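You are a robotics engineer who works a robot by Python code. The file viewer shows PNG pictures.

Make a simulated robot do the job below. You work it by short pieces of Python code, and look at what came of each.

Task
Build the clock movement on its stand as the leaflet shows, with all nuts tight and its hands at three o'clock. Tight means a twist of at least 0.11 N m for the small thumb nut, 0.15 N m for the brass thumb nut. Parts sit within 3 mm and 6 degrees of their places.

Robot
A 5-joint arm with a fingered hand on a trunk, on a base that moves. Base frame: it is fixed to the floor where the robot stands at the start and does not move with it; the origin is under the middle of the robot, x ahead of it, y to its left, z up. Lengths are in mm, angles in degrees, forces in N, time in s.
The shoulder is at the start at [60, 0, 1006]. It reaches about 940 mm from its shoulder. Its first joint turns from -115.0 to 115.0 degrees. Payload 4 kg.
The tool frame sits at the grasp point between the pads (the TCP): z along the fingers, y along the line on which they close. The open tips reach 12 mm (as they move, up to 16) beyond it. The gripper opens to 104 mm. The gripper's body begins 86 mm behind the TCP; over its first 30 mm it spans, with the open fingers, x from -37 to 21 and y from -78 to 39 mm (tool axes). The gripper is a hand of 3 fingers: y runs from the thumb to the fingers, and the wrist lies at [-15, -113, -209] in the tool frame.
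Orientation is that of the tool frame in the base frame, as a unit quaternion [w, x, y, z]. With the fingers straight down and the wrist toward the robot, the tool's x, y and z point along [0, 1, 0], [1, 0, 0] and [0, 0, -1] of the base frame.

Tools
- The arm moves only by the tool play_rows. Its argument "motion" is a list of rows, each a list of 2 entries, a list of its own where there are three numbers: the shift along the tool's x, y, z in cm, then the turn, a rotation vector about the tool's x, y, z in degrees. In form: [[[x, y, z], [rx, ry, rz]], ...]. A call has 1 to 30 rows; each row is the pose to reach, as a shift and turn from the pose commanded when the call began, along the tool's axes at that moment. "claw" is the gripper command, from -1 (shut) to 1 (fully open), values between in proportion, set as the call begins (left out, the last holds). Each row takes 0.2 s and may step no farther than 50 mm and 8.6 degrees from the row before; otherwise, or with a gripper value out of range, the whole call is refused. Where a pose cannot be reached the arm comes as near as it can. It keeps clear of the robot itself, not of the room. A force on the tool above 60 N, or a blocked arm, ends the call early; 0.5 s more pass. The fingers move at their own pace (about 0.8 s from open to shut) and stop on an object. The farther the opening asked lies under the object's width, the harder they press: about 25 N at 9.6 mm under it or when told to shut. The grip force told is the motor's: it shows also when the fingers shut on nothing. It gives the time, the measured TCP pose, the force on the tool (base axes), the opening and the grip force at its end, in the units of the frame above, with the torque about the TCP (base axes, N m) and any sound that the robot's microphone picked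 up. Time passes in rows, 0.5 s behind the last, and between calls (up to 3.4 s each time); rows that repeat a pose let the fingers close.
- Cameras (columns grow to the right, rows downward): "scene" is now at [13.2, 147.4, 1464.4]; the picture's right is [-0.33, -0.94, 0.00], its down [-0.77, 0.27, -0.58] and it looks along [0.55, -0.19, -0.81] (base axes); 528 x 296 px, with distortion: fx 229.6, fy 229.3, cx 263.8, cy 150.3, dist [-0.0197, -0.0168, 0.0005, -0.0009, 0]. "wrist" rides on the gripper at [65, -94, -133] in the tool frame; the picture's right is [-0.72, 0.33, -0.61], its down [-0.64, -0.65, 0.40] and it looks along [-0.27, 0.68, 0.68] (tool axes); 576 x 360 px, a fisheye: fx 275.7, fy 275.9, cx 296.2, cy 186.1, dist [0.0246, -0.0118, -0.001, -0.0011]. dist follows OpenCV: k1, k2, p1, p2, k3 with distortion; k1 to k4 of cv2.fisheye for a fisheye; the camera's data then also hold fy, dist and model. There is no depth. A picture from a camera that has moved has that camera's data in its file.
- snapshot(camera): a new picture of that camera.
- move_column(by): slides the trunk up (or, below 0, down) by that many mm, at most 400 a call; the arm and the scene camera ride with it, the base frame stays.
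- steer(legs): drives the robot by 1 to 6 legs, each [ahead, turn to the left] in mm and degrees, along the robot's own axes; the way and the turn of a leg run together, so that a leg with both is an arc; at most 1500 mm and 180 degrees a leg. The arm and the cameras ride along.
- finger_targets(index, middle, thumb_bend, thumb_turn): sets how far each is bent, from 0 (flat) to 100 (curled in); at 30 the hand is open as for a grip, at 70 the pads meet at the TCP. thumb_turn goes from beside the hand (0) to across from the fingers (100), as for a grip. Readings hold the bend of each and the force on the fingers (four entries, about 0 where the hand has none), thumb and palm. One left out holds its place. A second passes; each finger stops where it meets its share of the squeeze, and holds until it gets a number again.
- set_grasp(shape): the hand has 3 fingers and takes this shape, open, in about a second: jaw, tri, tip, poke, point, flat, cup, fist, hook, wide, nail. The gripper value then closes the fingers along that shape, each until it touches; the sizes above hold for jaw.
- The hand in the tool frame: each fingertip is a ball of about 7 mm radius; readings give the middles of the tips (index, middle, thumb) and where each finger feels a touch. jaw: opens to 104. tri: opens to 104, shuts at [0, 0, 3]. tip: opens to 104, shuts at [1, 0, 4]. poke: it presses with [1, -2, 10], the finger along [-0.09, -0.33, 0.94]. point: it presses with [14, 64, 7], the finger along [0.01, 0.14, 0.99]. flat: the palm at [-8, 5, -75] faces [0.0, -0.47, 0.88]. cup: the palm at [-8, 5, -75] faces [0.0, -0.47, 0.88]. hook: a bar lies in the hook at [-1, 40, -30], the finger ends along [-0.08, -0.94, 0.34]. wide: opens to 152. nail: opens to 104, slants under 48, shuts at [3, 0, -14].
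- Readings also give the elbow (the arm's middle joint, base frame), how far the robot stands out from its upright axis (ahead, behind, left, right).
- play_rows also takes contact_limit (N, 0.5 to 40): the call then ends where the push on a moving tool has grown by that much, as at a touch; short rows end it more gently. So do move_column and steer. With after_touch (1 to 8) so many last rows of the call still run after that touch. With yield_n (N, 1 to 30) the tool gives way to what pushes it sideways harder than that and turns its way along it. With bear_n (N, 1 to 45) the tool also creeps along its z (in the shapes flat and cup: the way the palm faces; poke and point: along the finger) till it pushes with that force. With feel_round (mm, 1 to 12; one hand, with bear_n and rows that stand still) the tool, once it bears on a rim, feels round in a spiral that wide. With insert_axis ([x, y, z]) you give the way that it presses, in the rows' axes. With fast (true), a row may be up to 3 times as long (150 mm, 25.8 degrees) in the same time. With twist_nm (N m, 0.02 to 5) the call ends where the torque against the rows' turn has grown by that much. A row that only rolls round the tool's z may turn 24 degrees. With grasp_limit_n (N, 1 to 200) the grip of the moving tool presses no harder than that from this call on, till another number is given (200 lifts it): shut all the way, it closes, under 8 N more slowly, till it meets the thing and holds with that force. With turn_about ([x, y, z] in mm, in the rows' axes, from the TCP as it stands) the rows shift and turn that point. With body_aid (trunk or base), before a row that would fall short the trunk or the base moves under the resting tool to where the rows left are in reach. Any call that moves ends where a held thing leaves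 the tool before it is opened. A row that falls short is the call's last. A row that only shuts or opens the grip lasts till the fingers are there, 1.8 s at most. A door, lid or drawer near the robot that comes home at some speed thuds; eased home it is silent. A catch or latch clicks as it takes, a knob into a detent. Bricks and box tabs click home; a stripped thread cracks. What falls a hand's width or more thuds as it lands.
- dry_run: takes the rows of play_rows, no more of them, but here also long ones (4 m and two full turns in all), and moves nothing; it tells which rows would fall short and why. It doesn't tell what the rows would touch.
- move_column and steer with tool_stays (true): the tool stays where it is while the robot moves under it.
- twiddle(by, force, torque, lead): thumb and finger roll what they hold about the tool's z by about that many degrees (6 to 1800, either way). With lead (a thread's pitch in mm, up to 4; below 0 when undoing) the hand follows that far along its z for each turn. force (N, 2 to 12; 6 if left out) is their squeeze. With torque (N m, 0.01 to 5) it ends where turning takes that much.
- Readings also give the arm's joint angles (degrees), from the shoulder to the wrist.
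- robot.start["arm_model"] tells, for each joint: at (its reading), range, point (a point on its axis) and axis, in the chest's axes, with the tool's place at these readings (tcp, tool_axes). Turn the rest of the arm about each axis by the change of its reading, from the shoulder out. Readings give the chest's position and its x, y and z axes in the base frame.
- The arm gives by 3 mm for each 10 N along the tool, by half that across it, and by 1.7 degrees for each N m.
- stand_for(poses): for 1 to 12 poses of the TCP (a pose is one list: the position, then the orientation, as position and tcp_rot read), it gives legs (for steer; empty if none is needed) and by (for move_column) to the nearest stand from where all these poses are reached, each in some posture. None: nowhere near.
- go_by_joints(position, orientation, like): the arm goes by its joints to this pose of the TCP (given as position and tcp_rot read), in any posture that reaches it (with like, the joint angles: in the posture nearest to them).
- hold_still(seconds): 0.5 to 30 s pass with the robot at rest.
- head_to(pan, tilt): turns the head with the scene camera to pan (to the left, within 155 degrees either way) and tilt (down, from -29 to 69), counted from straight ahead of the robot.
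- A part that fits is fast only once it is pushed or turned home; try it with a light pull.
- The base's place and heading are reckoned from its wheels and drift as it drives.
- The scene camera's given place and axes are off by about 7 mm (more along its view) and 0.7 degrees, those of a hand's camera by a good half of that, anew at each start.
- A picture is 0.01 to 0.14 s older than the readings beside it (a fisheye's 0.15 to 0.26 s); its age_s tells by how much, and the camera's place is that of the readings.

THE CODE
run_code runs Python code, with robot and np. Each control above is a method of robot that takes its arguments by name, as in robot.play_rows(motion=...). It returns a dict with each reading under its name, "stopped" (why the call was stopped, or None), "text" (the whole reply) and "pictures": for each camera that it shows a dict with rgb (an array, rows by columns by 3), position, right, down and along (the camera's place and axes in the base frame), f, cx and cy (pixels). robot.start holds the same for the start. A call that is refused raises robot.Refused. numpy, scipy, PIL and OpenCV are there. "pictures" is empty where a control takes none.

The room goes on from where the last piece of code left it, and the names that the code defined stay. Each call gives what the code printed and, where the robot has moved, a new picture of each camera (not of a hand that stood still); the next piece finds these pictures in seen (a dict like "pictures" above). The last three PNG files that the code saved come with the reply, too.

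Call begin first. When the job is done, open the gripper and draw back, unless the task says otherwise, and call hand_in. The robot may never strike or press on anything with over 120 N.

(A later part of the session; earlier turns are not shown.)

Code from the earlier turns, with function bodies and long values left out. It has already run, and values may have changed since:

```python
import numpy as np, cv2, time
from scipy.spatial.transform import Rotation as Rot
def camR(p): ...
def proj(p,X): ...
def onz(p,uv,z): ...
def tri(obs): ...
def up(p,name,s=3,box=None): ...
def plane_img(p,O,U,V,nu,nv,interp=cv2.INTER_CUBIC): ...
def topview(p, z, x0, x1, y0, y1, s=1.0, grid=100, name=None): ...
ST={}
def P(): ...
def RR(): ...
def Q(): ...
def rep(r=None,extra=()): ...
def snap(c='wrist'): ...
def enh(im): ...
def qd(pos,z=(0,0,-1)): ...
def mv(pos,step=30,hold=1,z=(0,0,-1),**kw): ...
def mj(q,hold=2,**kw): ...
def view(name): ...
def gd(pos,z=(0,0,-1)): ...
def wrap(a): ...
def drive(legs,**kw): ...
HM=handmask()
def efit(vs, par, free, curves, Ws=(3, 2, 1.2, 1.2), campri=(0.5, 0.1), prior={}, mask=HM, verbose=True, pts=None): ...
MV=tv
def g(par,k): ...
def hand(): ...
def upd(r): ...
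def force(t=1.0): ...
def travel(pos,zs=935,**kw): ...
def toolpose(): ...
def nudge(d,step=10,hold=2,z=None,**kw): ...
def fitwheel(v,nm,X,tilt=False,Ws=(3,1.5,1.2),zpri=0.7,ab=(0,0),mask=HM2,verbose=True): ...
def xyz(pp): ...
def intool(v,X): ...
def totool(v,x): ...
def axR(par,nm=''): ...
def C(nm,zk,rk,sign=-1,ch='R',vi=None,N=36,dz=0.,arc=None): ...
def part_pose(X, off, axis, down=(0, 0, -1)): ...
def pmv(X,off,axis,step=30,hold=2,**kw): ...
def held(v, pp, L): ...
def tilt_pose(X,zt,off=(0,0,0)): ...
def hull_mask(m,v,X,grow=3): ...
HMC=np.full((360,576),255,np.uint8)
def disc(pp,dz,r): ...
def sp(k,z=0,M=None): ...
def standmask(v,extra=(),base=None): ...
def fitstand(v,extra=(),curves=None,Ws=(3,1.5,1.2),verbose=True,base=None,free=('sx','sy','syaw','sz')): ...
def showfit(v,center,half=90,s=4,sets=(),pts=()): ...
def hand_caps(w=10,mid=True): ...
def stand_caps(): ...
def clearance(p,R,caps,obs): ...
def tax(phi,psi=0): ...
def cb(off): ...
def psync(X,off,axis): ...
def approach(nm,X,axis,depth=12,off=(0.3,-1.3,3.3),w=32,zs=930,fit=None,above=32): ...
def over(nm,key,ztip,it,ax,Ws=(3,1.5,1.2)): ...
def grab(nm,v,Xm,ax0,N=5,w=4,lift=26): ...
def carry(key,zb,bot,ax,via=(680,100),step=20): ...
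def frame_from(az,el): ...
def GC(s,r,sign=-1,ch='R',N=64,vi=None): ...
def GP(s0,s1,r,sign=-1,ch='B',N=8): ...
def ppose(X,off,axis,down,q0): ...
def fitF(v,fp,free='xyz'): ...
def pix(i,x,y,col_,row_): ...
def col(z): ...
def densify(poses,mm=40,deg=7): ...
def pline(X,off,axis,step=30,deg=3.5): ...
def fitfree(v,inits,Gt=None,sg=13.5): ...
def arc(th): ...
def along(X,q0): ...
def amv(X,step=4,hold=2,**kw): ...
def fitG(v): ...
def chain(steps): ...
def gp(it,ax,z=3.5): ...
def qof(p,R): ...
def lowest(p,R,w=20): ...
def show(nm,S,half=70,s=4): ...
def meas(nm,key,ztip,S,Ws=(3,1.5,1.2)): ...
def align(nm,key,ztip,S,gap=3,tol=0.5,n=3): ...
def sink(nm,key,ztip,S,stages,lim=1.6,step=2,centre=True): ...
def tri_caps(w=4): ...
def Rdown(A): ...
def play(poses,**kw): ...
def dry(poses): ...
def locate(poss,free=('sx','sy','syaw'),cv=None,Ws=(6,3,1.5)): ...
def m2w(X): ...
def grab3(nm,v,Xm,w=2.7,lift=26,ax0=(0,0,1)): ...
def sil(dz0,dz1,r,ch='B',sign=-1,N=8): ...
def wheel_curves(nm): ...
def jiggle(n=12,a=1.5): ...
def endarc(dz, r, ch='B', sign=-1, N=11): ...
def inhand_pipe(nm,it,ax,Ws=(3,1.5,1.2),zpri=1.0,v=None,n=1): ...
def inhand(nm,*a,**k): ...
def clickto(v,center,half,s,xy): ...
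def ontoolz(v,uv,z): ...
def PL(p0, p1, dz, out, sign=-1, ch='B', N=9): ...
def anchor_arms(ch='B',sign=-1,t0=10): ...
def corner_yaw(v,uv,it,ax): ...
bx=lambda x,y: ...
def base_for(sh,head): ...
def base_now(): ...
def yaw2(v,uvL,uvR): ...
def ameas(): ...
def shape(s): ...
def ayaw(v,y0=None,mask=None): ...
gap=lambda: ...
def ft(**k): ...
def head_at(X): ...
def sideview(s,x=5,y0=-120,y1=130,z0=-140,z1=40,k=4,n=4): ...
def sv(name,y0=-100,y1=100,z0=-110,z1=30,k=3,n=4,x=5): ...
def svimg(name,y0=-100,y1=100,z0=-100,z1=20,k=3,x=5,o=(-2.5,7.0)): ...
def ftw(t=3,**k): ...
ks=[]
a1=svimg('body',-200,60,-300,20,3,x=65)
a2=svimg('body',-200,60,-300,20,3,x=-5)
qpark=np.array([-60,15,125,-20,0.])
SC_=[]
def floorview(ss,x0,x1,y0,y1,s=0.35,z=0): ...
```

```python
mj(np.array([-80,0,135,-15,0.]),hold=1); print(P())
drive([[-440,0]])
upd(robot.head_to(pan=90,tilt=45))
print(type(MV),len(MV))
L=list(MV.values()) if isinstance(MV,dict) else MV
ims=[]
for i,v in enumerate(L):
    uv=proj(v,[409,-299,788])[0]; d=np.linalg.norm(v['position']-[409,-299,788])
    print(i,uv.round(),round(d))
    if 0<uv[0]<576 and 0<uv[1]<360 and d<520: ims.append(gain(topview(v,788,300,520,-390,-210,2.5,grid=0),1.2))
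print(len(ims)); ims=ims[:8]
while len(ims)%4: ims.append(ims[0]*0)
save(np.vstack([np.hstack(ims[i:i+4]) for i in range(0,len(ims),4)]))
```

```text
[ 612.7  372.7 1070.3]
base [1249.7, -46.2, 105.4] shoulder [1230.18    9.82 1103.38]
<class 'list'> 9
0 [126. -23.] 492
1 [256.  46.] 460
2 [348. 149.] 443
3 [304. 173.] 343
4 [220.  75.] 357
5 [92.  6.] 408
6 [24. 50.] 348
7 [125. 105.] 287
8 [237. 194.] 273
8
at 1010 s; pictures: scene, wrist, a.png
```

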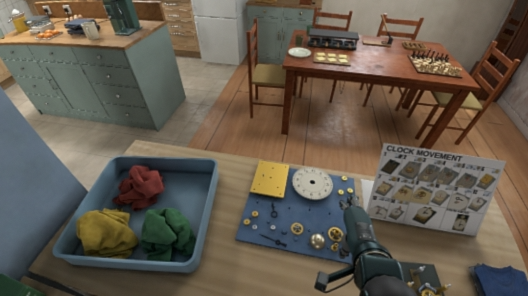

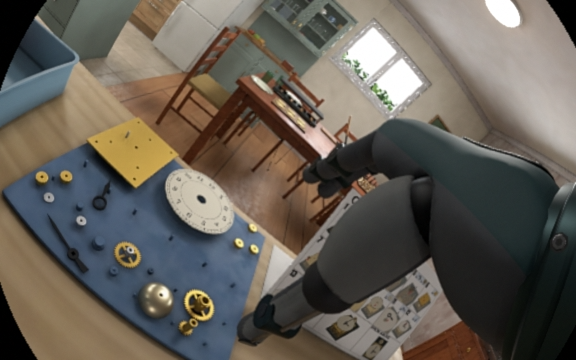

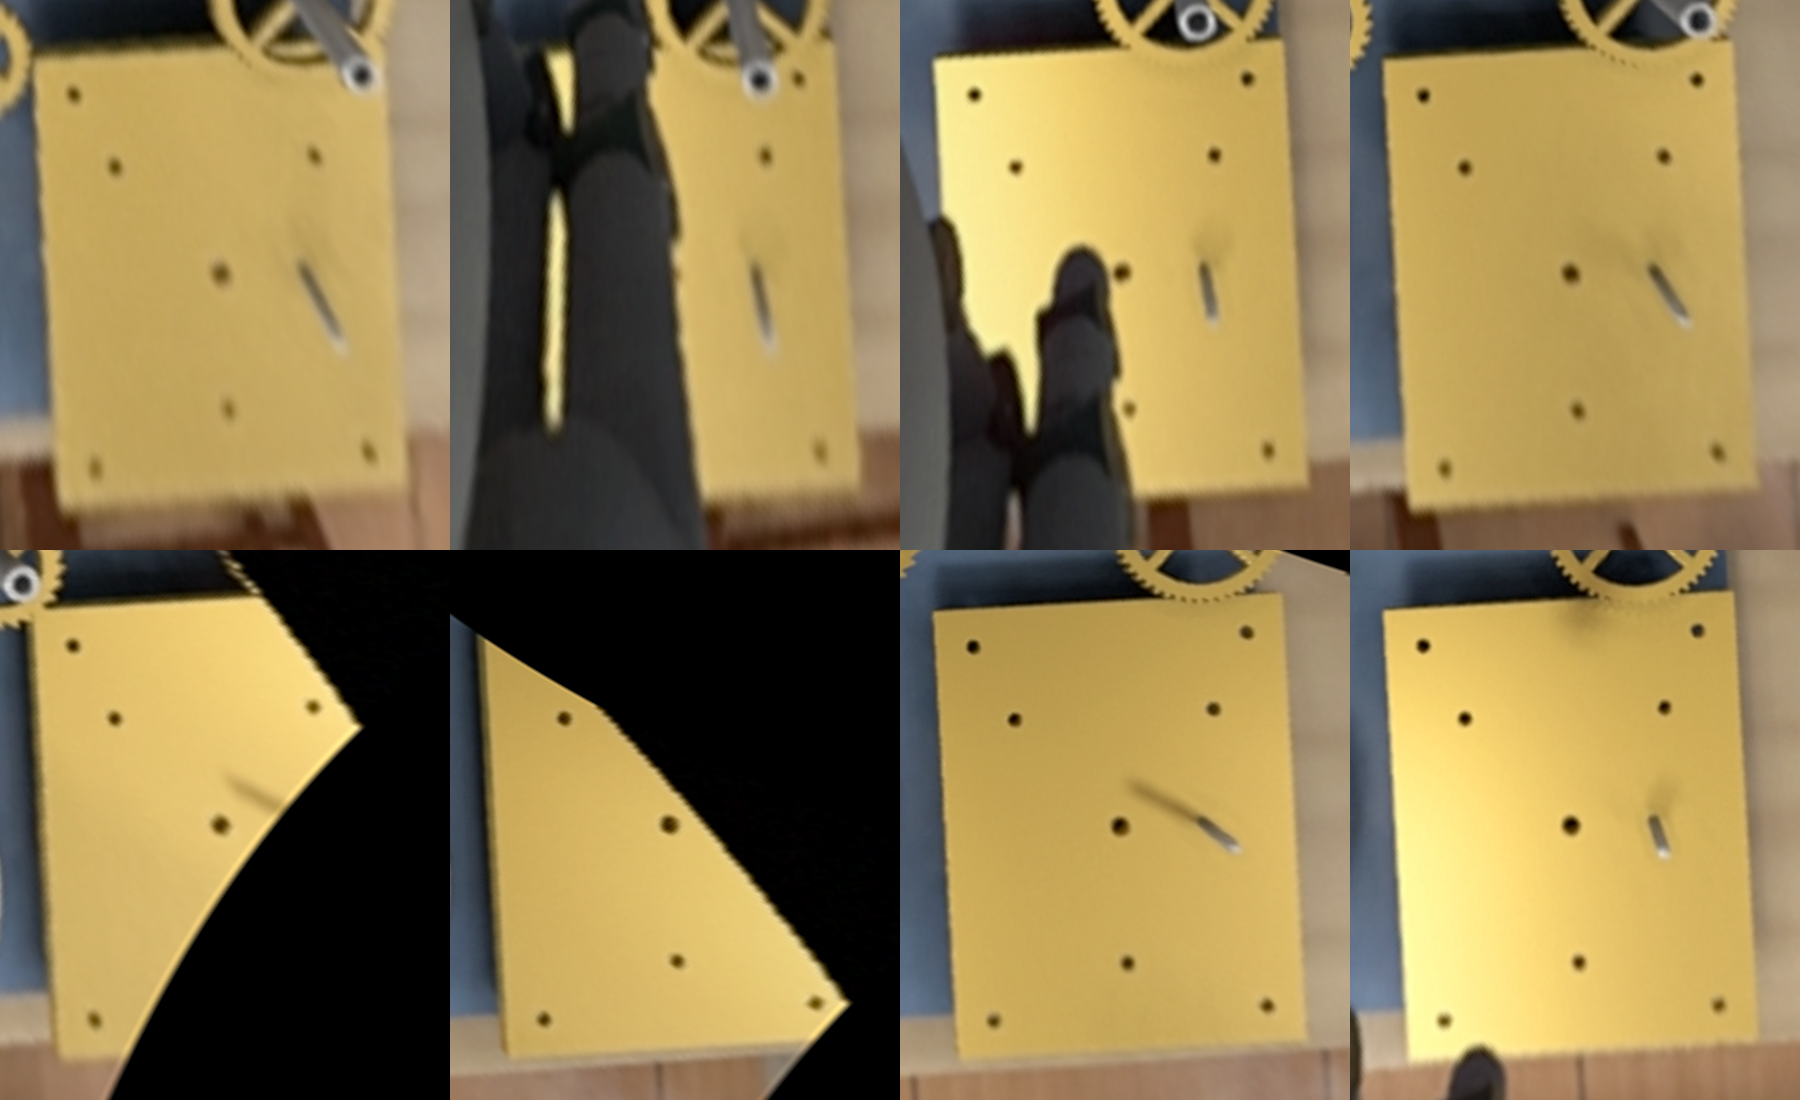

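```python
src='''
def PR(par): return axR(par)@Rot.from_rotvec([0,0,np.radians(par['yaw'])]).as_matrix()
def p2w(par,u,v,dz=0.):
    u,v,dz=np.broadcast_arrays(np.asarray(u,float),np.asarray(v,float),np.asarray(dz,float))
    return xyz(par)+np.stack([v,-u,dz],-1)@PR(par).T
def QL(a,b,dz,out,sign=-1,ch='Y',N=14,t0=.05,t1=.95,vi=None):
    t=np.linspace(t0,t1,N)
    def fn(par,p):
        A=np.array([g(par,k) for k in a],float); B=np.array([g(par,k) for k in b],float); L=A*(1-t[:,None])+B*t[:,None]; z=g(par,dz)
        o=np.r_[out,0][:3]*.5
        return p2w(par,L[:,0],L[:,1],z),p2w(par,L[:,0]+o[0],L[:,1]+o[1],z+o[2])
    return (fn,sign,ch,vi)
def QC(u,v,dz,r,sign=1,ch='R',N=12,vi=None,arc=None):
    an=np.linspace(0,2*np.pi,N,endpoint=False) if arc is None else np.radians(np.linspace(arc[0],arc[1],N))
    def fn(par,p):
        uu,vv,rr,z=g(par,u),g(par,v),g(par,r),g(par,dz)
        return p2w(par,uu+rr*np.cos(an),vv+rr*np.sin(an),z),p2w(par,uu+(rr+.5)*np.cos(an),vv+(rr+.5)*np.sin(an),z)
    return (fn,sign,ch,vi)
def ax_pitch(th,roll=0.):
    a=np.array([np.tan(np.radians(roll)),-np.sin(np.radians(th)),np.cos(np.radians(th))]); return a/np.linalg.norm(a)
'''
open('lib29.py','w').write(src); exec(src)
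neg=lambda k:(lambda p:-p[k])
pp=dict(x=408.9,y=-299,z=788,yaw=183.3,hu=55,hv=75,fu=40,fv=-45,ft=55,rh=3,rc=3.8,rf=3,wu=70,wv=90,th=3)
cvh=[QC(u,v,0,'rh') for u in('hu',neg('hu')) for v in('hv',neg('hv'))]+[QC(0,0,0,'rc')]+[QC('fu','fv',0,'rf'),QC(neg('fu'),'fv',0,'rf'),QC(0,'ft',0,'rf')]
cve=[QL((neg('wu'),neg('wv')),(neg('wu'),'wv'),0,(-1,0)),QL((neg('wu'),'wv'),('wu','wv'),0,(0,1))]
vs_=[L[i] for i in(3,4,7,8)]
pp,tv,d,O=efit(vs_,pp,['x','y','z','yaw','hu','hv','fu','fv','ft','rh','rc','rf','wu','wv'],cvh+cve,Ws=(3,2,1.2),mask=HM)
PP0=dict(pp)
X,e=None,None
save(np.hstack([showfit(v,xyz(pp),70,4,[(pp,cvh+cve,(255,0,0))],[(p2w(pp,-32,0,np.array([0,10,20.])),(0,0,255))]) for v in tv[1:]]))
```

```text
x=409.52±0.78 y=-298.44±0.38 z=787.33±0.85 yaw=183.20±0.07 hu=55.01±0.21 hv=75.08±0.29 fu=40.00±0.17 fv=-45.09±0.21 ft=54.92±0.29 rh=2.51±0.05 rc=3.42±0.11 rf=2.52±0.06 wu=70.11±0.27 wv=89.87±0.39 | n 418 med 0.10
at 1010 s; pictures: a.png
```

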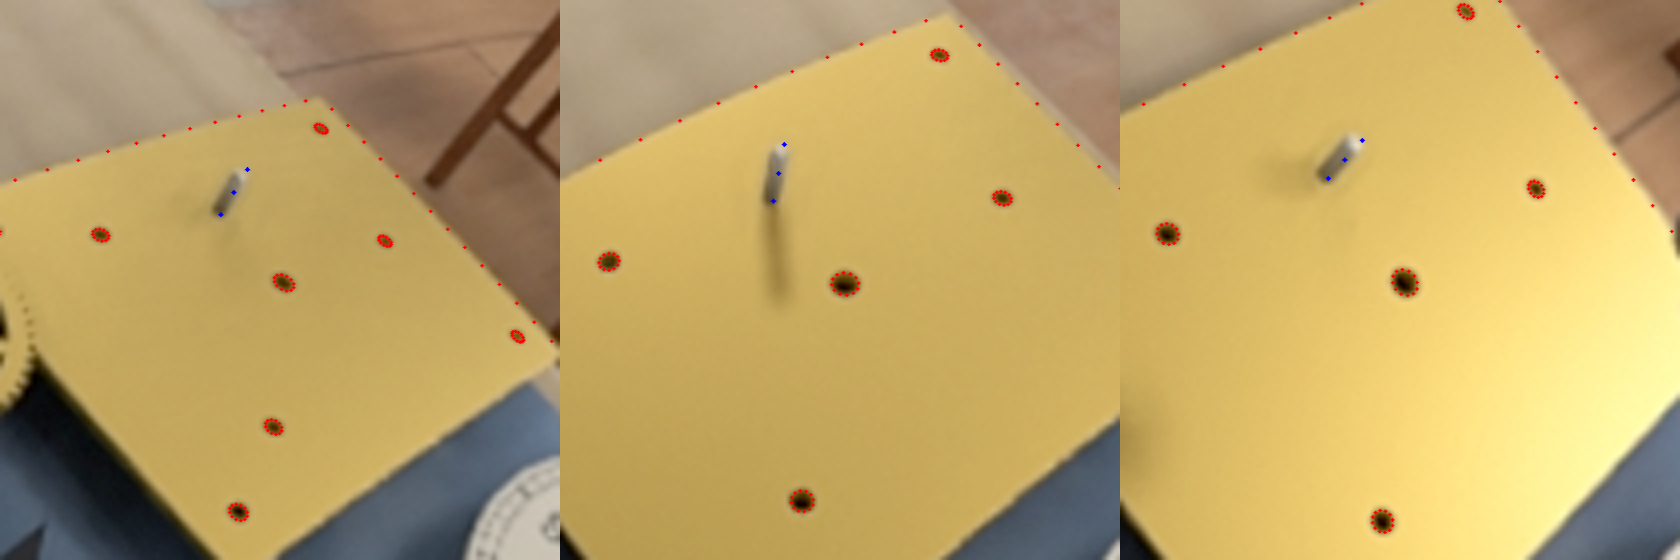

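```python
col(1200)
q,e=qd([640,-100,980]); print(q,e)
mj(q,hold=0); gd([640,-100,980])
NV=[]
for pos in ([560,-170,930],[560,-230,900],[530,-200,880],[600,-240,870]):
    mv(pos,hold=3); NV.append(view(n=3))
PP=dict(PP0); PP.update(hu=55,hv=75,fu=40,fv=-45,ft=55,wu=70,wv=90); X=m2w(xyz(PP0)); PP.update(x=X[0],y=X[1])
ims=[gain(topview(v,773,470,700,-360,-160,3,grid=50),1.5) for v in NV]
save(np.hstack(ims[:3]))
save(np.vstack([np.hstack([gain(v['rgb'],1.3) for v in NV[:2]]),np.hstack([gain(v['rgb'],1.3) for v in NV[2:]])]),'b.png')
```

```text
[-83.52  37.84 103.66   1.48   0.  ] 3.3340482868050745e-13
at 1020 s; pictures: scene, wrist, a.png, b.png
```

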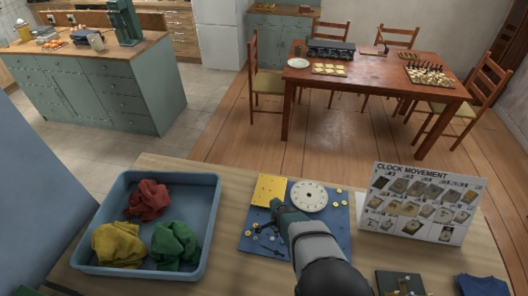

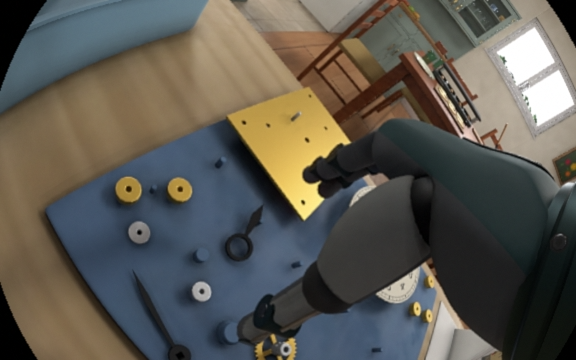

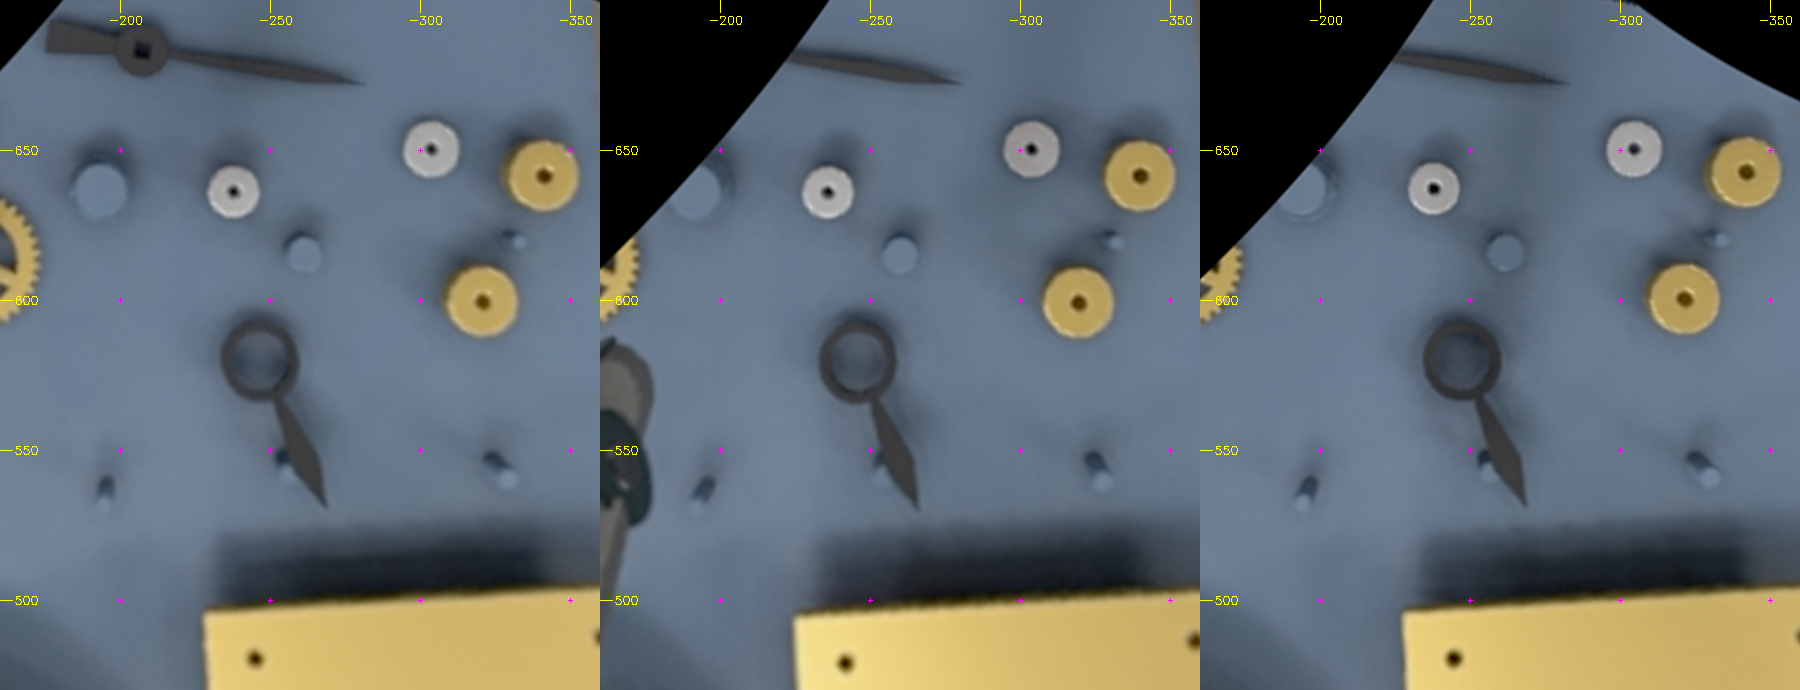

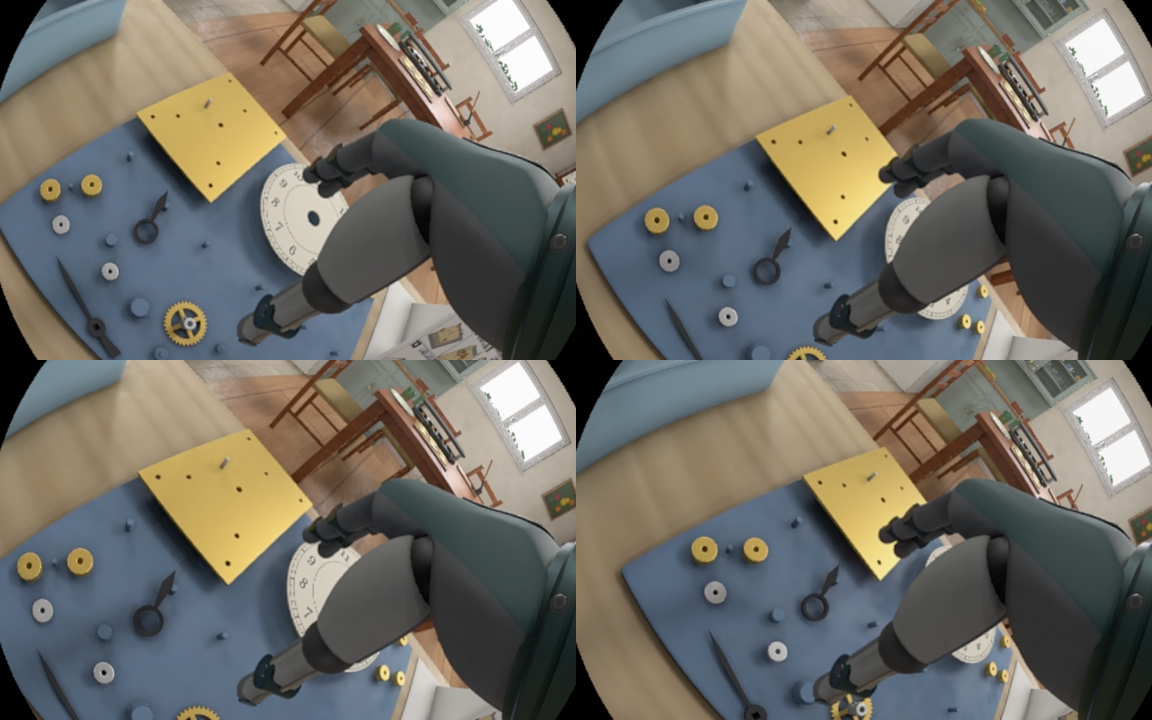

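```python
src='''
def key_caps(tip=None):
    tip=np.array(ST['fingertips'][2]) if tip is None else np.array(tip,float)
    ip=np.array([2,-22+(tip[1]+10.5)*0.66,-15.]); mc=np.array([5,-25+(tip[1]+10.5)*0.25,-48.])
    return {'dist':(tip,ip,8),'prox':(ip,mc,8.5),'then':(mc,(8,-20,-85),12),'flange':((-8,-45,-115),(-12,-65,-140),28),'wrist':((-15,-80,-165),(-15,-113,-209),38),'cam':((65,-95,-136),(65,-112,-154),10)}
def lows(p,R,tip=None):
    return {k:round(float(min((p+R@np.array(a,float))[2],(p+R@np.array(b,float))[2])-r),1) for k,(a,b,r) in key_caps(tip).items()}
'''
open('lib30.py','w').write(src); exec(src)
nudge([0,0,50],step=25,hold=0)
ftw(3,index=45,middle=45,thumb_bend=68,thumb_turn=100); print(ST['bend'],ST['fingertips'])
offK=np.array(ST['fingertips'][2])
col(1050); 
psync(cb(offK),offK,ax_pitch(0))
for th,X in ((45,[545,-255,900]),(52,[545,-255,830]),(56,[545,-255,812])):
    p,R=part_pose(X,offK,ax_pitch(th)); print(th,qof(p,R),lows(p,R),p+R@CP)
pmv([545,-255,900],offK,ax_pitch(45),hold=1); 
r=pmv([545,-255,830],offK,ax_pitch(52),step=10,hold=2,contact_limit=3); v1=view(n=3)
r=pmv([545,-255,812],offK,ax_pitch(56),step=5,hold=2,contact_limit=3); v2=view(n=3); rep()
save(np.vstack([gain(up(v,None,2),1.5) for v in (v1,v2)]))
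```

```text
[44.0, 45.0, 68.0, 100.0] [[6.3, 39.9, 3.7], [-10.9, 40.1, 3.8], [0.1, -9.8, 2.6]]
45 [-94.35  48.45  96.6  -47.07   0.  ] {'dist': 892.0, 'prox': 895.6, 'then': 913.2, 'flange': 930.3, 'wrist': 930.9, 'cam': 927.8} [ 708.76 -264.8   936.34]
52 [-94.35  61.    92.82 -62.84   0.  ] {'dist': 822.0, 'prox': 823.1, 'then': 837.3, 'flange': 846.3, 'wrist': 839.9, 'cam': 835.9} [ 711.87 -263.68  847.7 ]
56 [-94.35  65.76  90.43 -69.22   0.  ] {'dist': 804.0, 'prox': 803.6, 'then': 815.8, 'flange': 818.0, 'wrist': 806.8, 'cam': 804.8} [ 712.68 -263.39  818.91]
pos [ 541.4 -257.4  821.4] z [-0.78 -0.28 -0.56] yawY -160.1 F [-0.4, -0.2, -0.8] M [0.01, -0.01, 0.01] w 35.0 gf 0.0 stop: None
at 1037 s; pictures: scene, wrist, a.png
```

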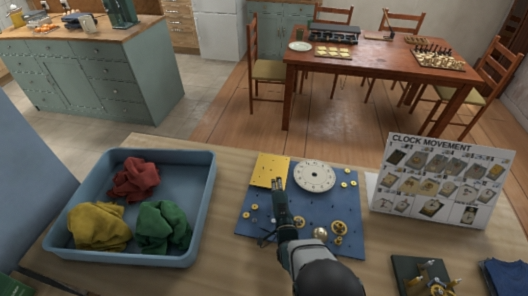

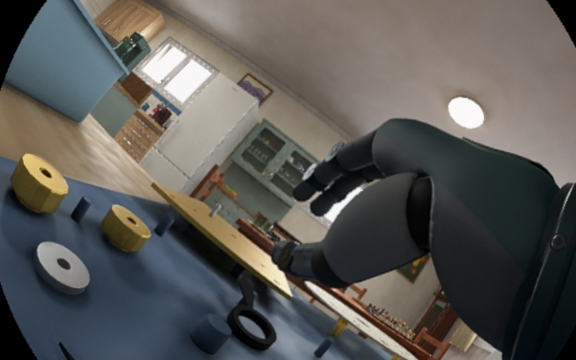

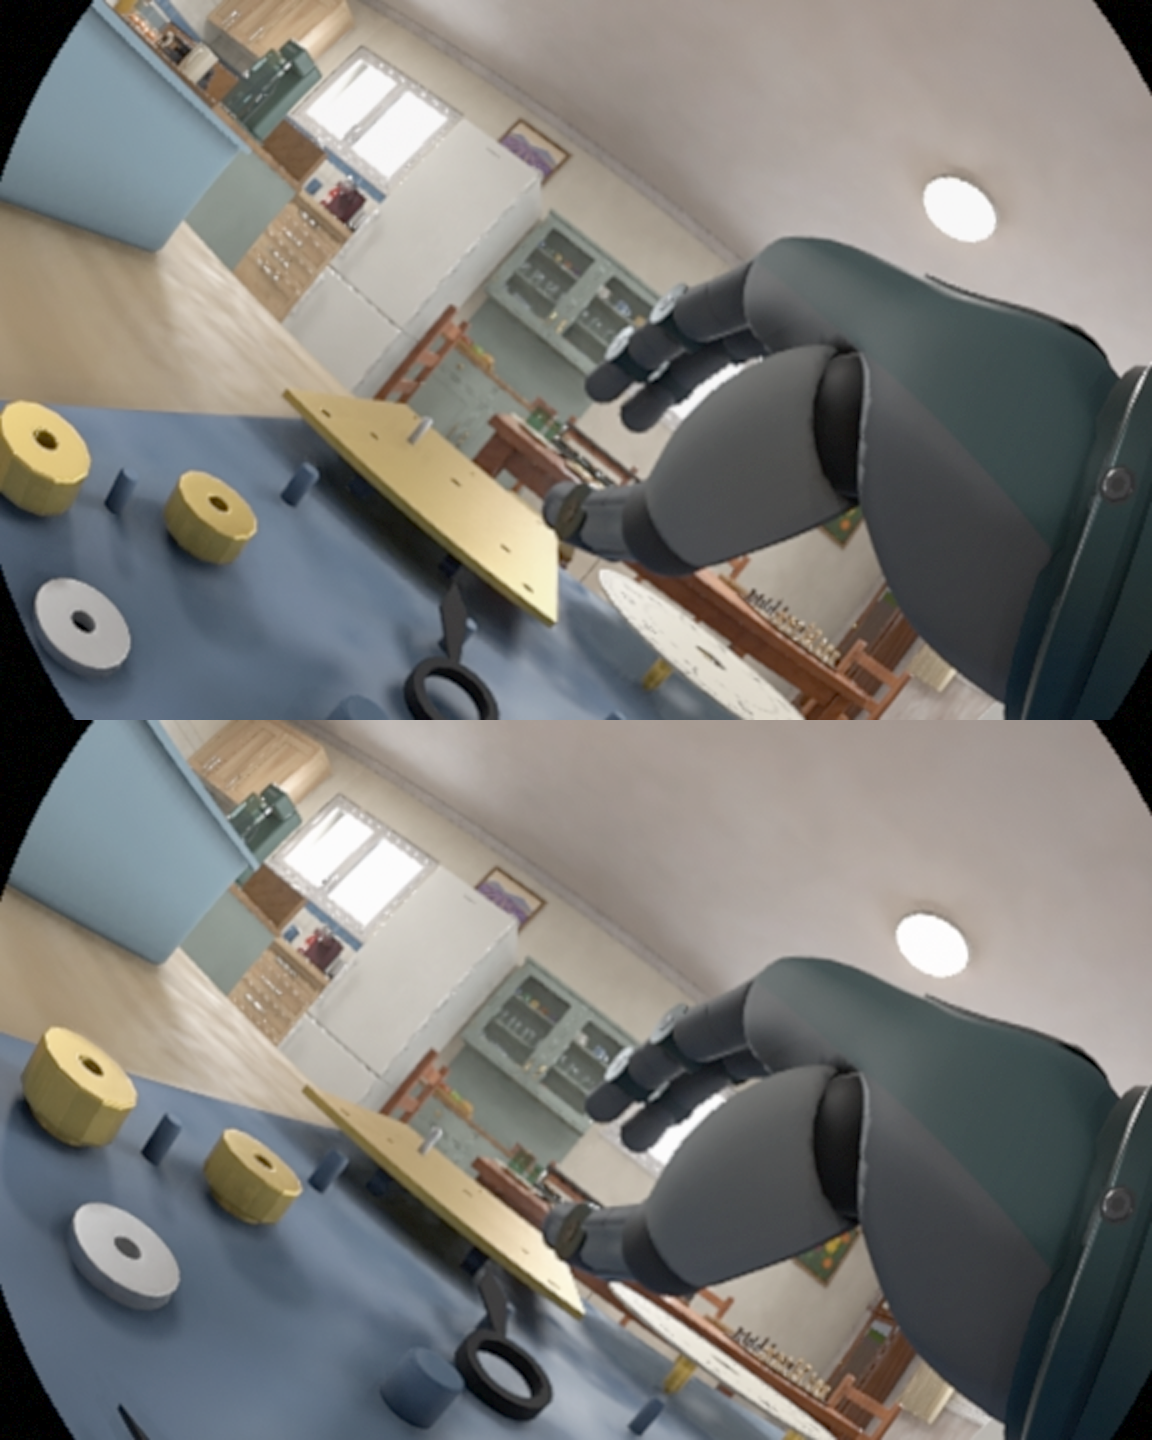

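```python
src='''
def level(v,target,f=700,w=1000,h=400,g_=1.5):
    d=np.array(target,float)-v['position']; d/=np.linalg.norm(d); r=np.cross(d,[0,0,1.]); r/=np.linalg.norm(r); dn=np.cross(d,r)
    O=v['position']+d*f-r*(w-1)/2-dn*(h-1)/2
    im=gain(plane_img(v,O,r,dn,w,h),g_).copy()
    to=lambda X:(lambda Y:np.stack([(Y@r)/(Y@d)*f+(w-1)/2,(Y@dn)/(Y@d)*f+(h-1)/2],-1))(np.atleast_2d(X)-v['position'])
    back=lambda xy: proj(v,O+r*xy[0]+dn*xy[1])[0]
    return im,to,back
def dots(im,uv,c=(255,0,0),r=20):
    for a in uv:
        if np.abs(a).max()<4000: cv2.circle(im,(int(a[0]*16),int(a[1]*16)),r,c,-1,cv2.LINE_AA,4)
    return im
'''
open('lib31.py','w').write(src); exec(src)
PP.update(rh=2.5,rc=3.4,rf=2.5)
# coarse start from a corner hole
X=onz(NV[0],[211,185.5],787.3)[0]; print(X,p2w(PP,55,-75))
PP['x']+=X[0]-p2w(PP,55,-75)[0]; PP['y']+=X[1]-p2w(PP,55,-75)[1]
PP,tv,d,O=efit(NV,PP,['x','y','z','yaw'],cvh+cve,Ws=(4,2,1.2),mask=HM)
ims=[];BK=[]
for v in (v1,v2):
    im,to,back=level(v,p2w(PP,0,-90,-8),f=1300,w=1400,h=520,g_=2.0); BK.append(back)
    for dz,c in ((0,(255,0,0)),(-3,(0,255,0)),(-17.3,(0,255,255))): dots(im,to(p2w(PP,np.linspace(-70,70,15),-90,dz)),c)
    ims.append(im)
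save(np.vstack(ims))
```

```text
[ 489.11 -242.31  787.3 ] [ 488.67 -250.19  787.33]
x=418.73±0.33 y=-303.43±0.30 z=788.09±0.37 yaw=183.60±0.07 | n 440 med 0.10
at 1037 s; pictures: a.png
```

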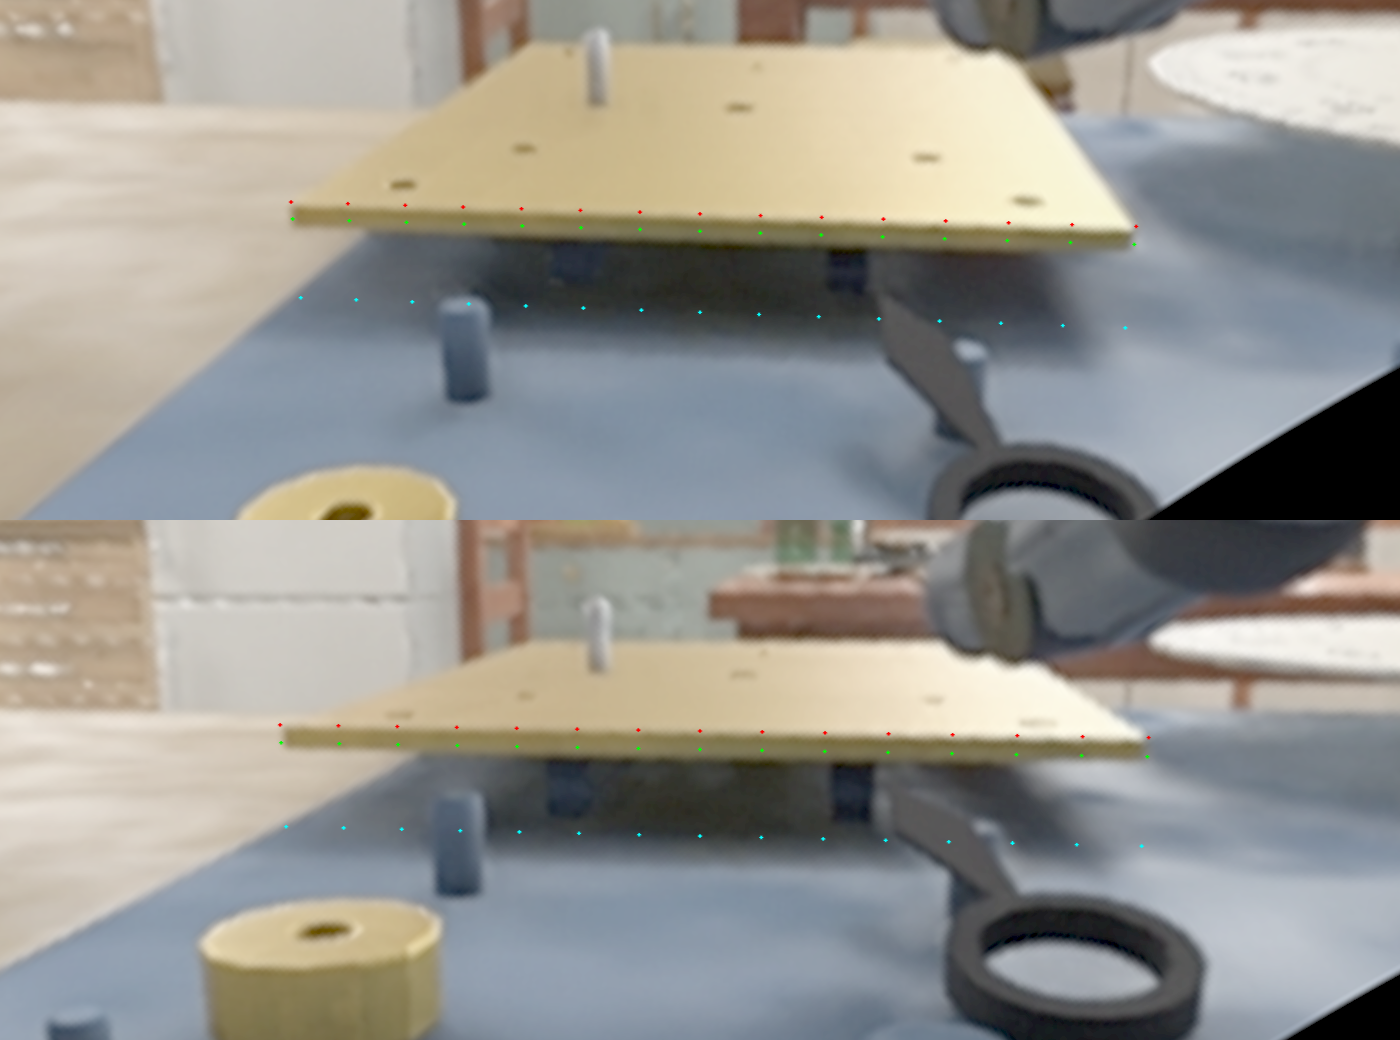

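```python
def inP(par,X):
    d=(np.array(X)-xyz(par))@PR(par); return np.array([-d[1],d[0],d[2]])
def tv3(i,xy,z=773,x1=700,y1=-160,s=3): return (tv[i],proj(NV[i],[x1-xy[1]/s,y1-(xy[0]-600*i)/s,z])[0])
T={'postL':[(v1,BK[0]((574,276))),(v2,BK[1]((570,813-520)))],
   'postR':[(v1,BK[0]((848,287))),(v2,BK[1]((852,818-520)))],
   'peg1b':[(v1,BK[0]((466,394))),(v2,BK[1]((458,890-520))),tv3(0,(493,460)),tv3(2,(1694,461))],
   'peg1t':[(v1,BK[0]((463,306))),(v2,BK[1]((460,797-520))),tv3(0,(508,480)),tv3(2,(1710,476))],
   'peg2t':[(v1,BK[0]((966,350))),(v2,BK[1]((982,828-520))),tv3(0,(289,474)),tv3(2,(1488,472))],
   'htip':[(v1,BK[0]((877,290))),(v2,BK[1]((884,795-520))),tv3(0,(328,511)),tv3(2,(1527,508))],
   'ring':[(v2,BK[1]((1075,950-520))),tv3(0,(260,360)),tv3(2,(1462,360))]}
for k,o in T.items():
    X,e=tri(o); print(k,X,inP(PP,X),np.abs(e).max())
for k in('postL','postR'):
    for z in(769,770):
        print(k,z,[inP(PP,onz(v,uv,z)[0]) for v,uv in T[k]])
```

```text
postL [ 492.12 -323.97  770.2 ] [-25.1  -71.96 -17.89] 0.0
postR [ 492.73 -273.79  771.19] [ 24.94 -75.72 -16.9 ] 0.1
peg1b [ 545.32 -325.91  770.03] [ -30.38 -124.93  -18.06] 0.6
peg1t [ 544.9  -325.67  783.39] [ -30.11 -124.53   -4.7 ] 0.6
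peg2t [ 545.92 -255.17  781.81] [  40.19 -129.97   -6.28] 0.5
htip [ 535.3  -267.53  784.65] [  28.52 -118.6    -3.44] 1.3
ring [ 581.05 -246.91  777.2 ] [  46.23 -165.54  -10.89] 0.3
postL 769 [array([-25.87, -68.48, -19.09]), array([-26.21, -66.39, -19.09])]
postL 770 [array([-25.26, -71.38, -18.09]), array([-25.26, -71.02, -18.09])]
postR 769 [array([ 25.09, -69.41, -19.09]), array([ 25.08, -65.54, -19.09])]
postR 770 [array([ 25.05, -72.3 , -18.09]), array([ 24.99, -70.19, -18.09])]
at 1037 s; pictures: none, as the robot has not moved
```

```python
pmv([560,-255,900],offK,ax_pitch(45),step=20,hold=0)
pmv([700,-200,930],offK,ax_pitch(45),step=30,hold=1)
print(ST['stands out'],Q(),robot.start['stands out'])
ss=[]
for pan,tilt in ((155,60),(-155,60)):
    upd(robot.head_to(pan=pan,tilt=tilt)); ss.append(dict(snap('scene'))); print(ST['stands out'])
save(np.vstack([gain(up(s,None,2),1.5) for s in ss]))
```

```text
[286.0, 286.0, 615.0, 326.0] [-94.7  29.7 132.  -63.7   0. ] [286.0, 286.0, 326.0, 428.0]
[286.0, 286.0, 615.0, 326.0]
[286.0, 286.0, 615.0, 326.0]
at 1046 s; pictures: scene, wrist, a.png
```

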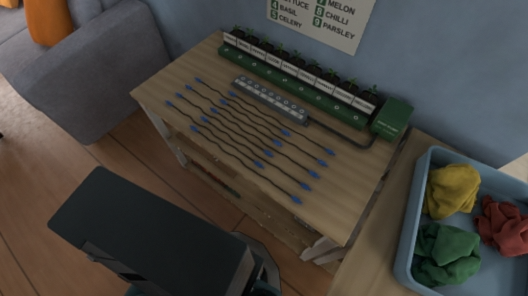

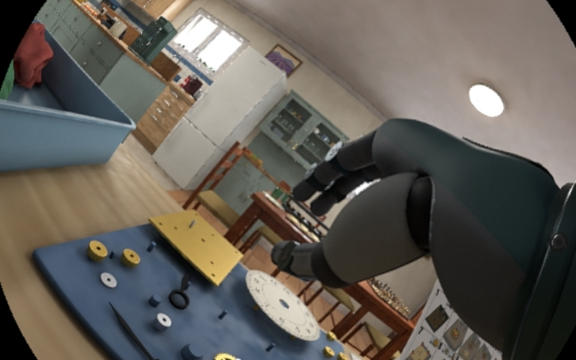

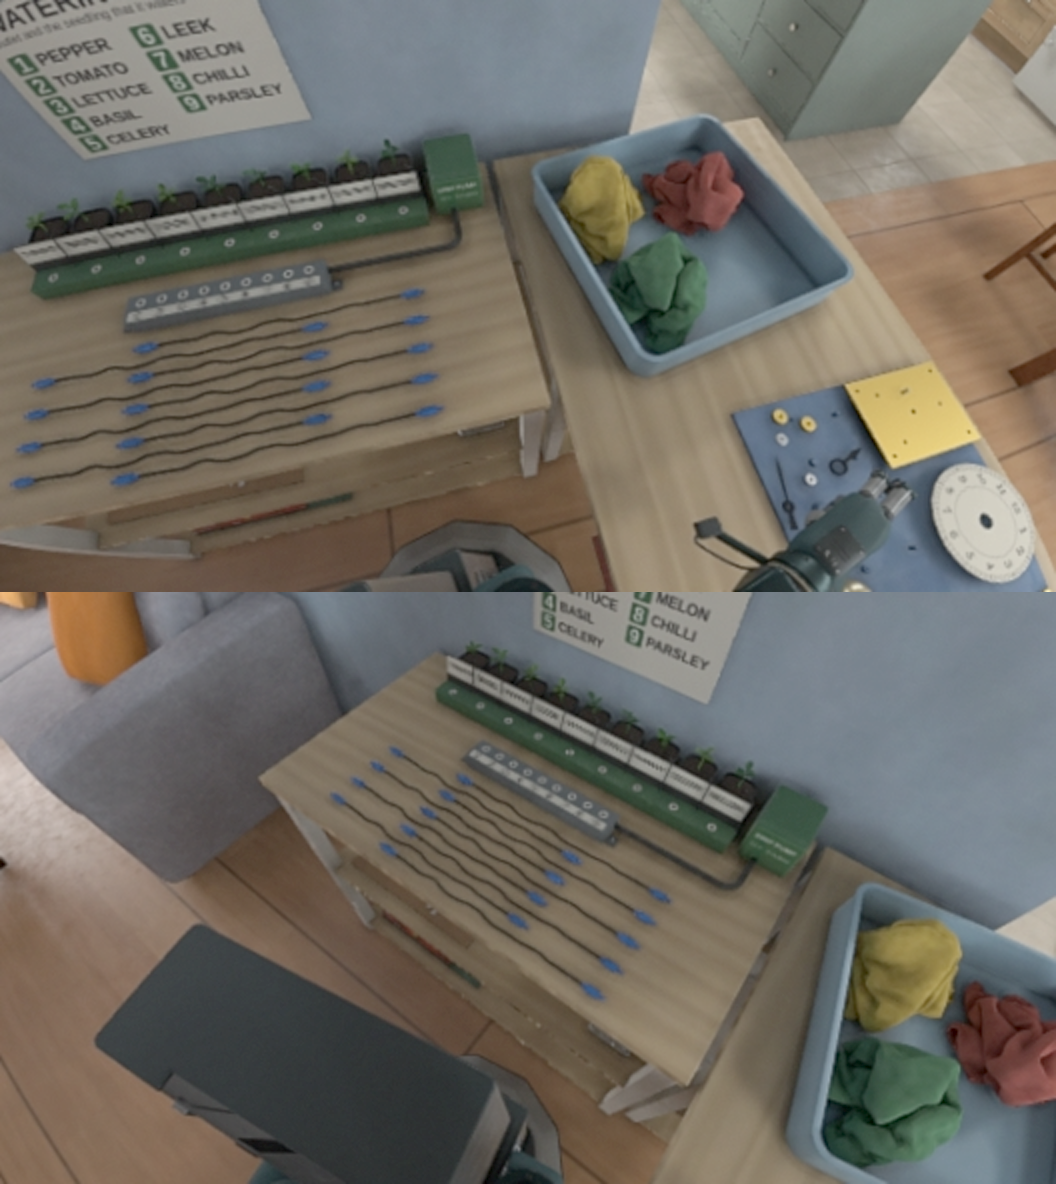

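```python
print('top',onz(ss[0],[274,203.5],762),onz(ss[1],[[130,92.5],[345,246.5]],762))
print('legs',onz(ss[0],[[265,238],[96,278]],0),onz(ss[1],[[186,167.5],[303,260.5]],0))
def station(X,yaw,t,head):
    d=np.array([np.cos(np.radians(yaw)),np.sin(np.radians(yaw))]); xt=np.array([-d[1],d[0]])
    sh=np.array(X[:2])-d*t-xt*15
    return sh,base_for(sh,head)
for dl in(10,11,12,13):
    print(dl,station(p2w(PP,9,-72),183.6+dl,860,110))
```

```text
top [[1012.9  -437.08  762.  ]] [[2060.75 -366.42  762.  ]
 [1017.46 -435.23  762.  ]]
legs [[1036.44 -453.76    0.  ]
 [2049.47 -393.11    0.  ]] [[2042.27 -383.42    0.  ]
 [1038.29 -441.12    0.  ]]
10 (array([1322.38,  -73.13]), array([1342.9 , -129.51]))
11 (array([1318.47,  -58.64]), array([1338.99, -115.02]))
12 (array([1314.31,  -44.21]), array([1334.83, -100.59]))
13 (array([1309.89,  -29.86]), array([1330.42,  -86.25]))
at 1046 s; pictures: none, as the robot has not moved
```

```python
src='''
def goto(x,y,h,Lf=0.,back=None):
    (bx,by),bh=base_now(); u=np.array([np.cos(np.radians(h)),np.sin(np.radians(h))]); m=np.array([x,y])-u*Lf; d=m-[bx,by]
    a=np.degrees(np.arctan2(d[1],d[0])); Ld=np.linalg.norm(d)
    if back is None: back=abs(wrap(a-bh))+abs(wrap(h-a))>abs(wrap(a+180-bh))+abs(wrap(h-a-180))
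    if back: a+=180; Ld=-Ld
    legs=[[0,wrap(a-bh)],[Ld,0],[0,wrap(h-a)]]+([[Lf,0]] if Lf else [])
    return [l for l in legs if abs(l[0])>0.5 or abs(l[1])>0.1]
def plate_fit(v,P0,free=('x','y','z','yaw'),cv=None,Ws=(4,2,1.2),mask=None,prior={},verbose=True):
    pp,_,_,O=efit([v],P0,list(free),cvh+cve if cv is None else cv,Ws=Ws,campri=None,mask=HMC if mask is None else mask,prior=prior,verbose=verbose); v['O']=O; return pp
'''
open('lib32.py','w').write(src); exec(src)
upd(robot.head_to(pan=90,tilt=45))
pmv([720,-190,1020],offK,ax_pitch(35),step=30,hold=0)
drive([[200,0]])
lg=goto(1335,-88,104,-130); print(lg)
drive(lg); print(base_now())
psync(cb(offK),offK,ax_pitch(35))
pmv([560,-265,900],offK,ax_pitch(25),hold=3); va=view(n=3); rep()
save(showfit(va,xyz(PP),110,4,[(PP,cvh+cve,(255,0,0))]))
```

```text
base [1187.4, 140.4, 105.4] shoulder [1177.69  200.42 1051.4 ]
[[0, np.float64(30.96007422072296)], [np.float64(-151.58915803861353), 0], [0, np.float64(-32.4403267309028)], [-130, 0]]
base [1336.0, -80.5, 104.5] shoulder [1319.61  -26.85 1052.2 ]
(array([1334.8,  -84.9]), np.float64(104.66715555877838))
pos [ 551.2 -267.1  906.4] z [-0.4  -0.12 -0.91] yawY -163.9 F [0.3, -0.3, 0.8] M [0.0, 0.01, 0.01] w 35.0 gf 0.1 stop: None
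at 1063 s; pictures: scene, wrist, a.png
```

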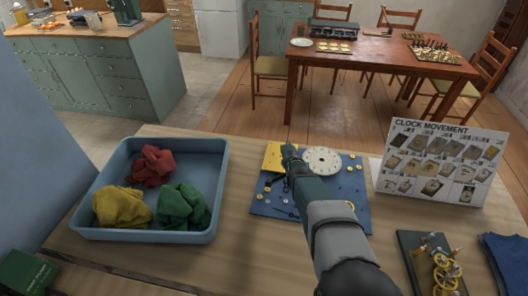

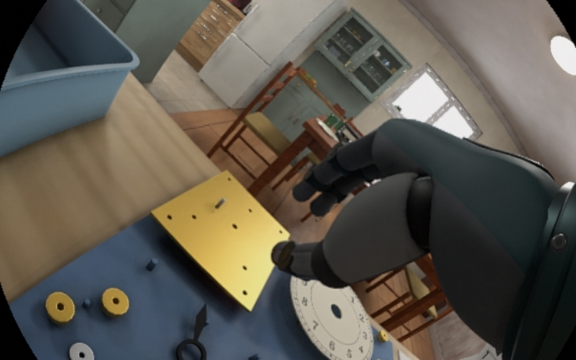

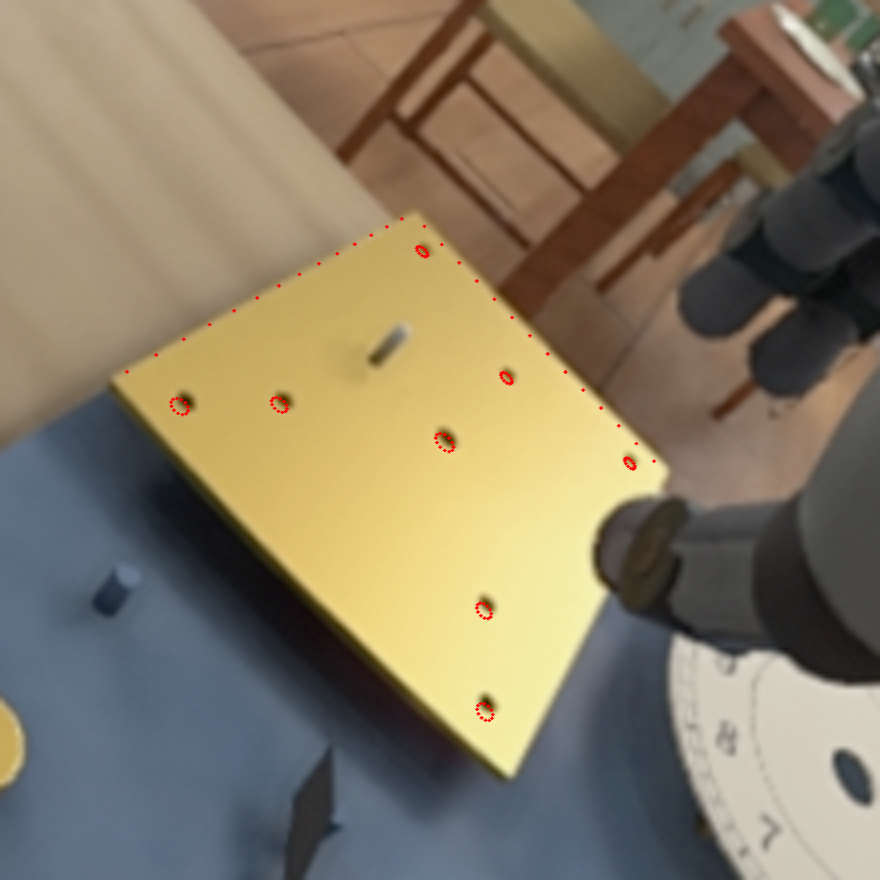

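```python
PP=plate_fit(va,PP)
ftw(3,thumb_bend=77); print(ST['bend'],ST['fingertips'])
offK=np.array(ST['fingertips'][2])
cvn=[QL((-70,-90),(70,-90),-3,(0,0,-1),-1,'R',N=30),QL((70,-90),(70,90),0,(1,0),-1,'Y',N=14)]
def onl(v,z,u0=7.):  # point on the thumb's line, given v in the plate's frame
    dl=np.radians(12.3); X=p2w(PP,u0-(v+72)*np.tan(dl),v); X[2]=z; return X
for th,X in ((42,onl(-104,778)),(46,onl(-90,777.5)),(50,onl(-80,777.3)),(50,onl(-68,777.3))):
    p,R=part_pose(X,offK,ax_pitch(th)); print(th,qof(p,R),lows(p,R),p+R@CP)
pmv(onl(-106,830),offK,ax_pitch(44),step=15,hold=0)
r=pmv(onl(-106,798),offK,ax_pitch(44),step=6,hold=3,contact_limit=2.5); rep()
vb=view(n=3); Pb=plate_fit(vb,PP,cv=cvh+cve+cvn)
print('thumb in plate frame',inP(Pb,totool(vb,offK)))
im,to,back=level(vb,p2w(Pb,0,-90,-3),f=1100,w=1400,h=600,g_=1.8)
for c in cvh+cve+cvn: dots(im,to(c[0](Pb,vb)[0]),r=14)
dots(im,to(totool(vb,offK)),(255,255,0),40); save(im)
```

```text
x=415.53±0.43 y=-303.81±0.12 z=787.96±0.33 yaw=183.52±0.10 | n 108 med 0.13
[44.0, 45.0, 77.0, 100.0] [[6.3, 39.9, 3.7], [-10.9, 40.1, 3.8], [3.4, 5.9, -3.1]]
42 [-91.84  79.08  56.7  -34.81   0.  ] {'dist': 767.4, 'prox': 766.9, 'then': 781.4, 'flange': 799.1, 'wrist': 802.8, 'cam': 799.2} [ 685.96 -298.02  807.43]
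46 [-91.82  83.67  49.89 -36.59   0.  ] {'dist': 765.5, 'prox': 765.0, 'then': 777.4, 'flange': 790.6, 'wrist': 790.2, 'cam': 787.2} [ 673.77 -301.48  795.95]
50 [-91.82  88.22  43.22 -38.46   0.  ] {'dist': 763.9, 'prox': 763.4, 'then': 773.6, 'flange': 782.2, 'wrist': 777.6, 'cam': 774.0} [ 664.79 -304.04  784.67]
50 [-91.81  92.04  35.06 -34.12   0.  ] {'dist': 763.9, 'prox': 763.4, 'then': 773.6, 'flange': 782.2, 'wrist': 777.6, 'cam': 774.0} [ 652.97 -307.42  784.67]
pos [ 521.3 -279.2  792.5] z [-0.67 -0.2  -0.72] yawY -163.4 F [0.1, 0.3, -0.1] M [-0.03, 0.06, 0.0] w 20.1 gf 0.0 stop: None
x=429.54±2.16 y=-299.37±0.82 z=789.56±0.42 yaw=182.97±0.29 | n 53 med 0.22
thumb in plate frame [ 11.65 -91.54   8.85]
at 1071 s; pictures: scene, wrist, a.png
```

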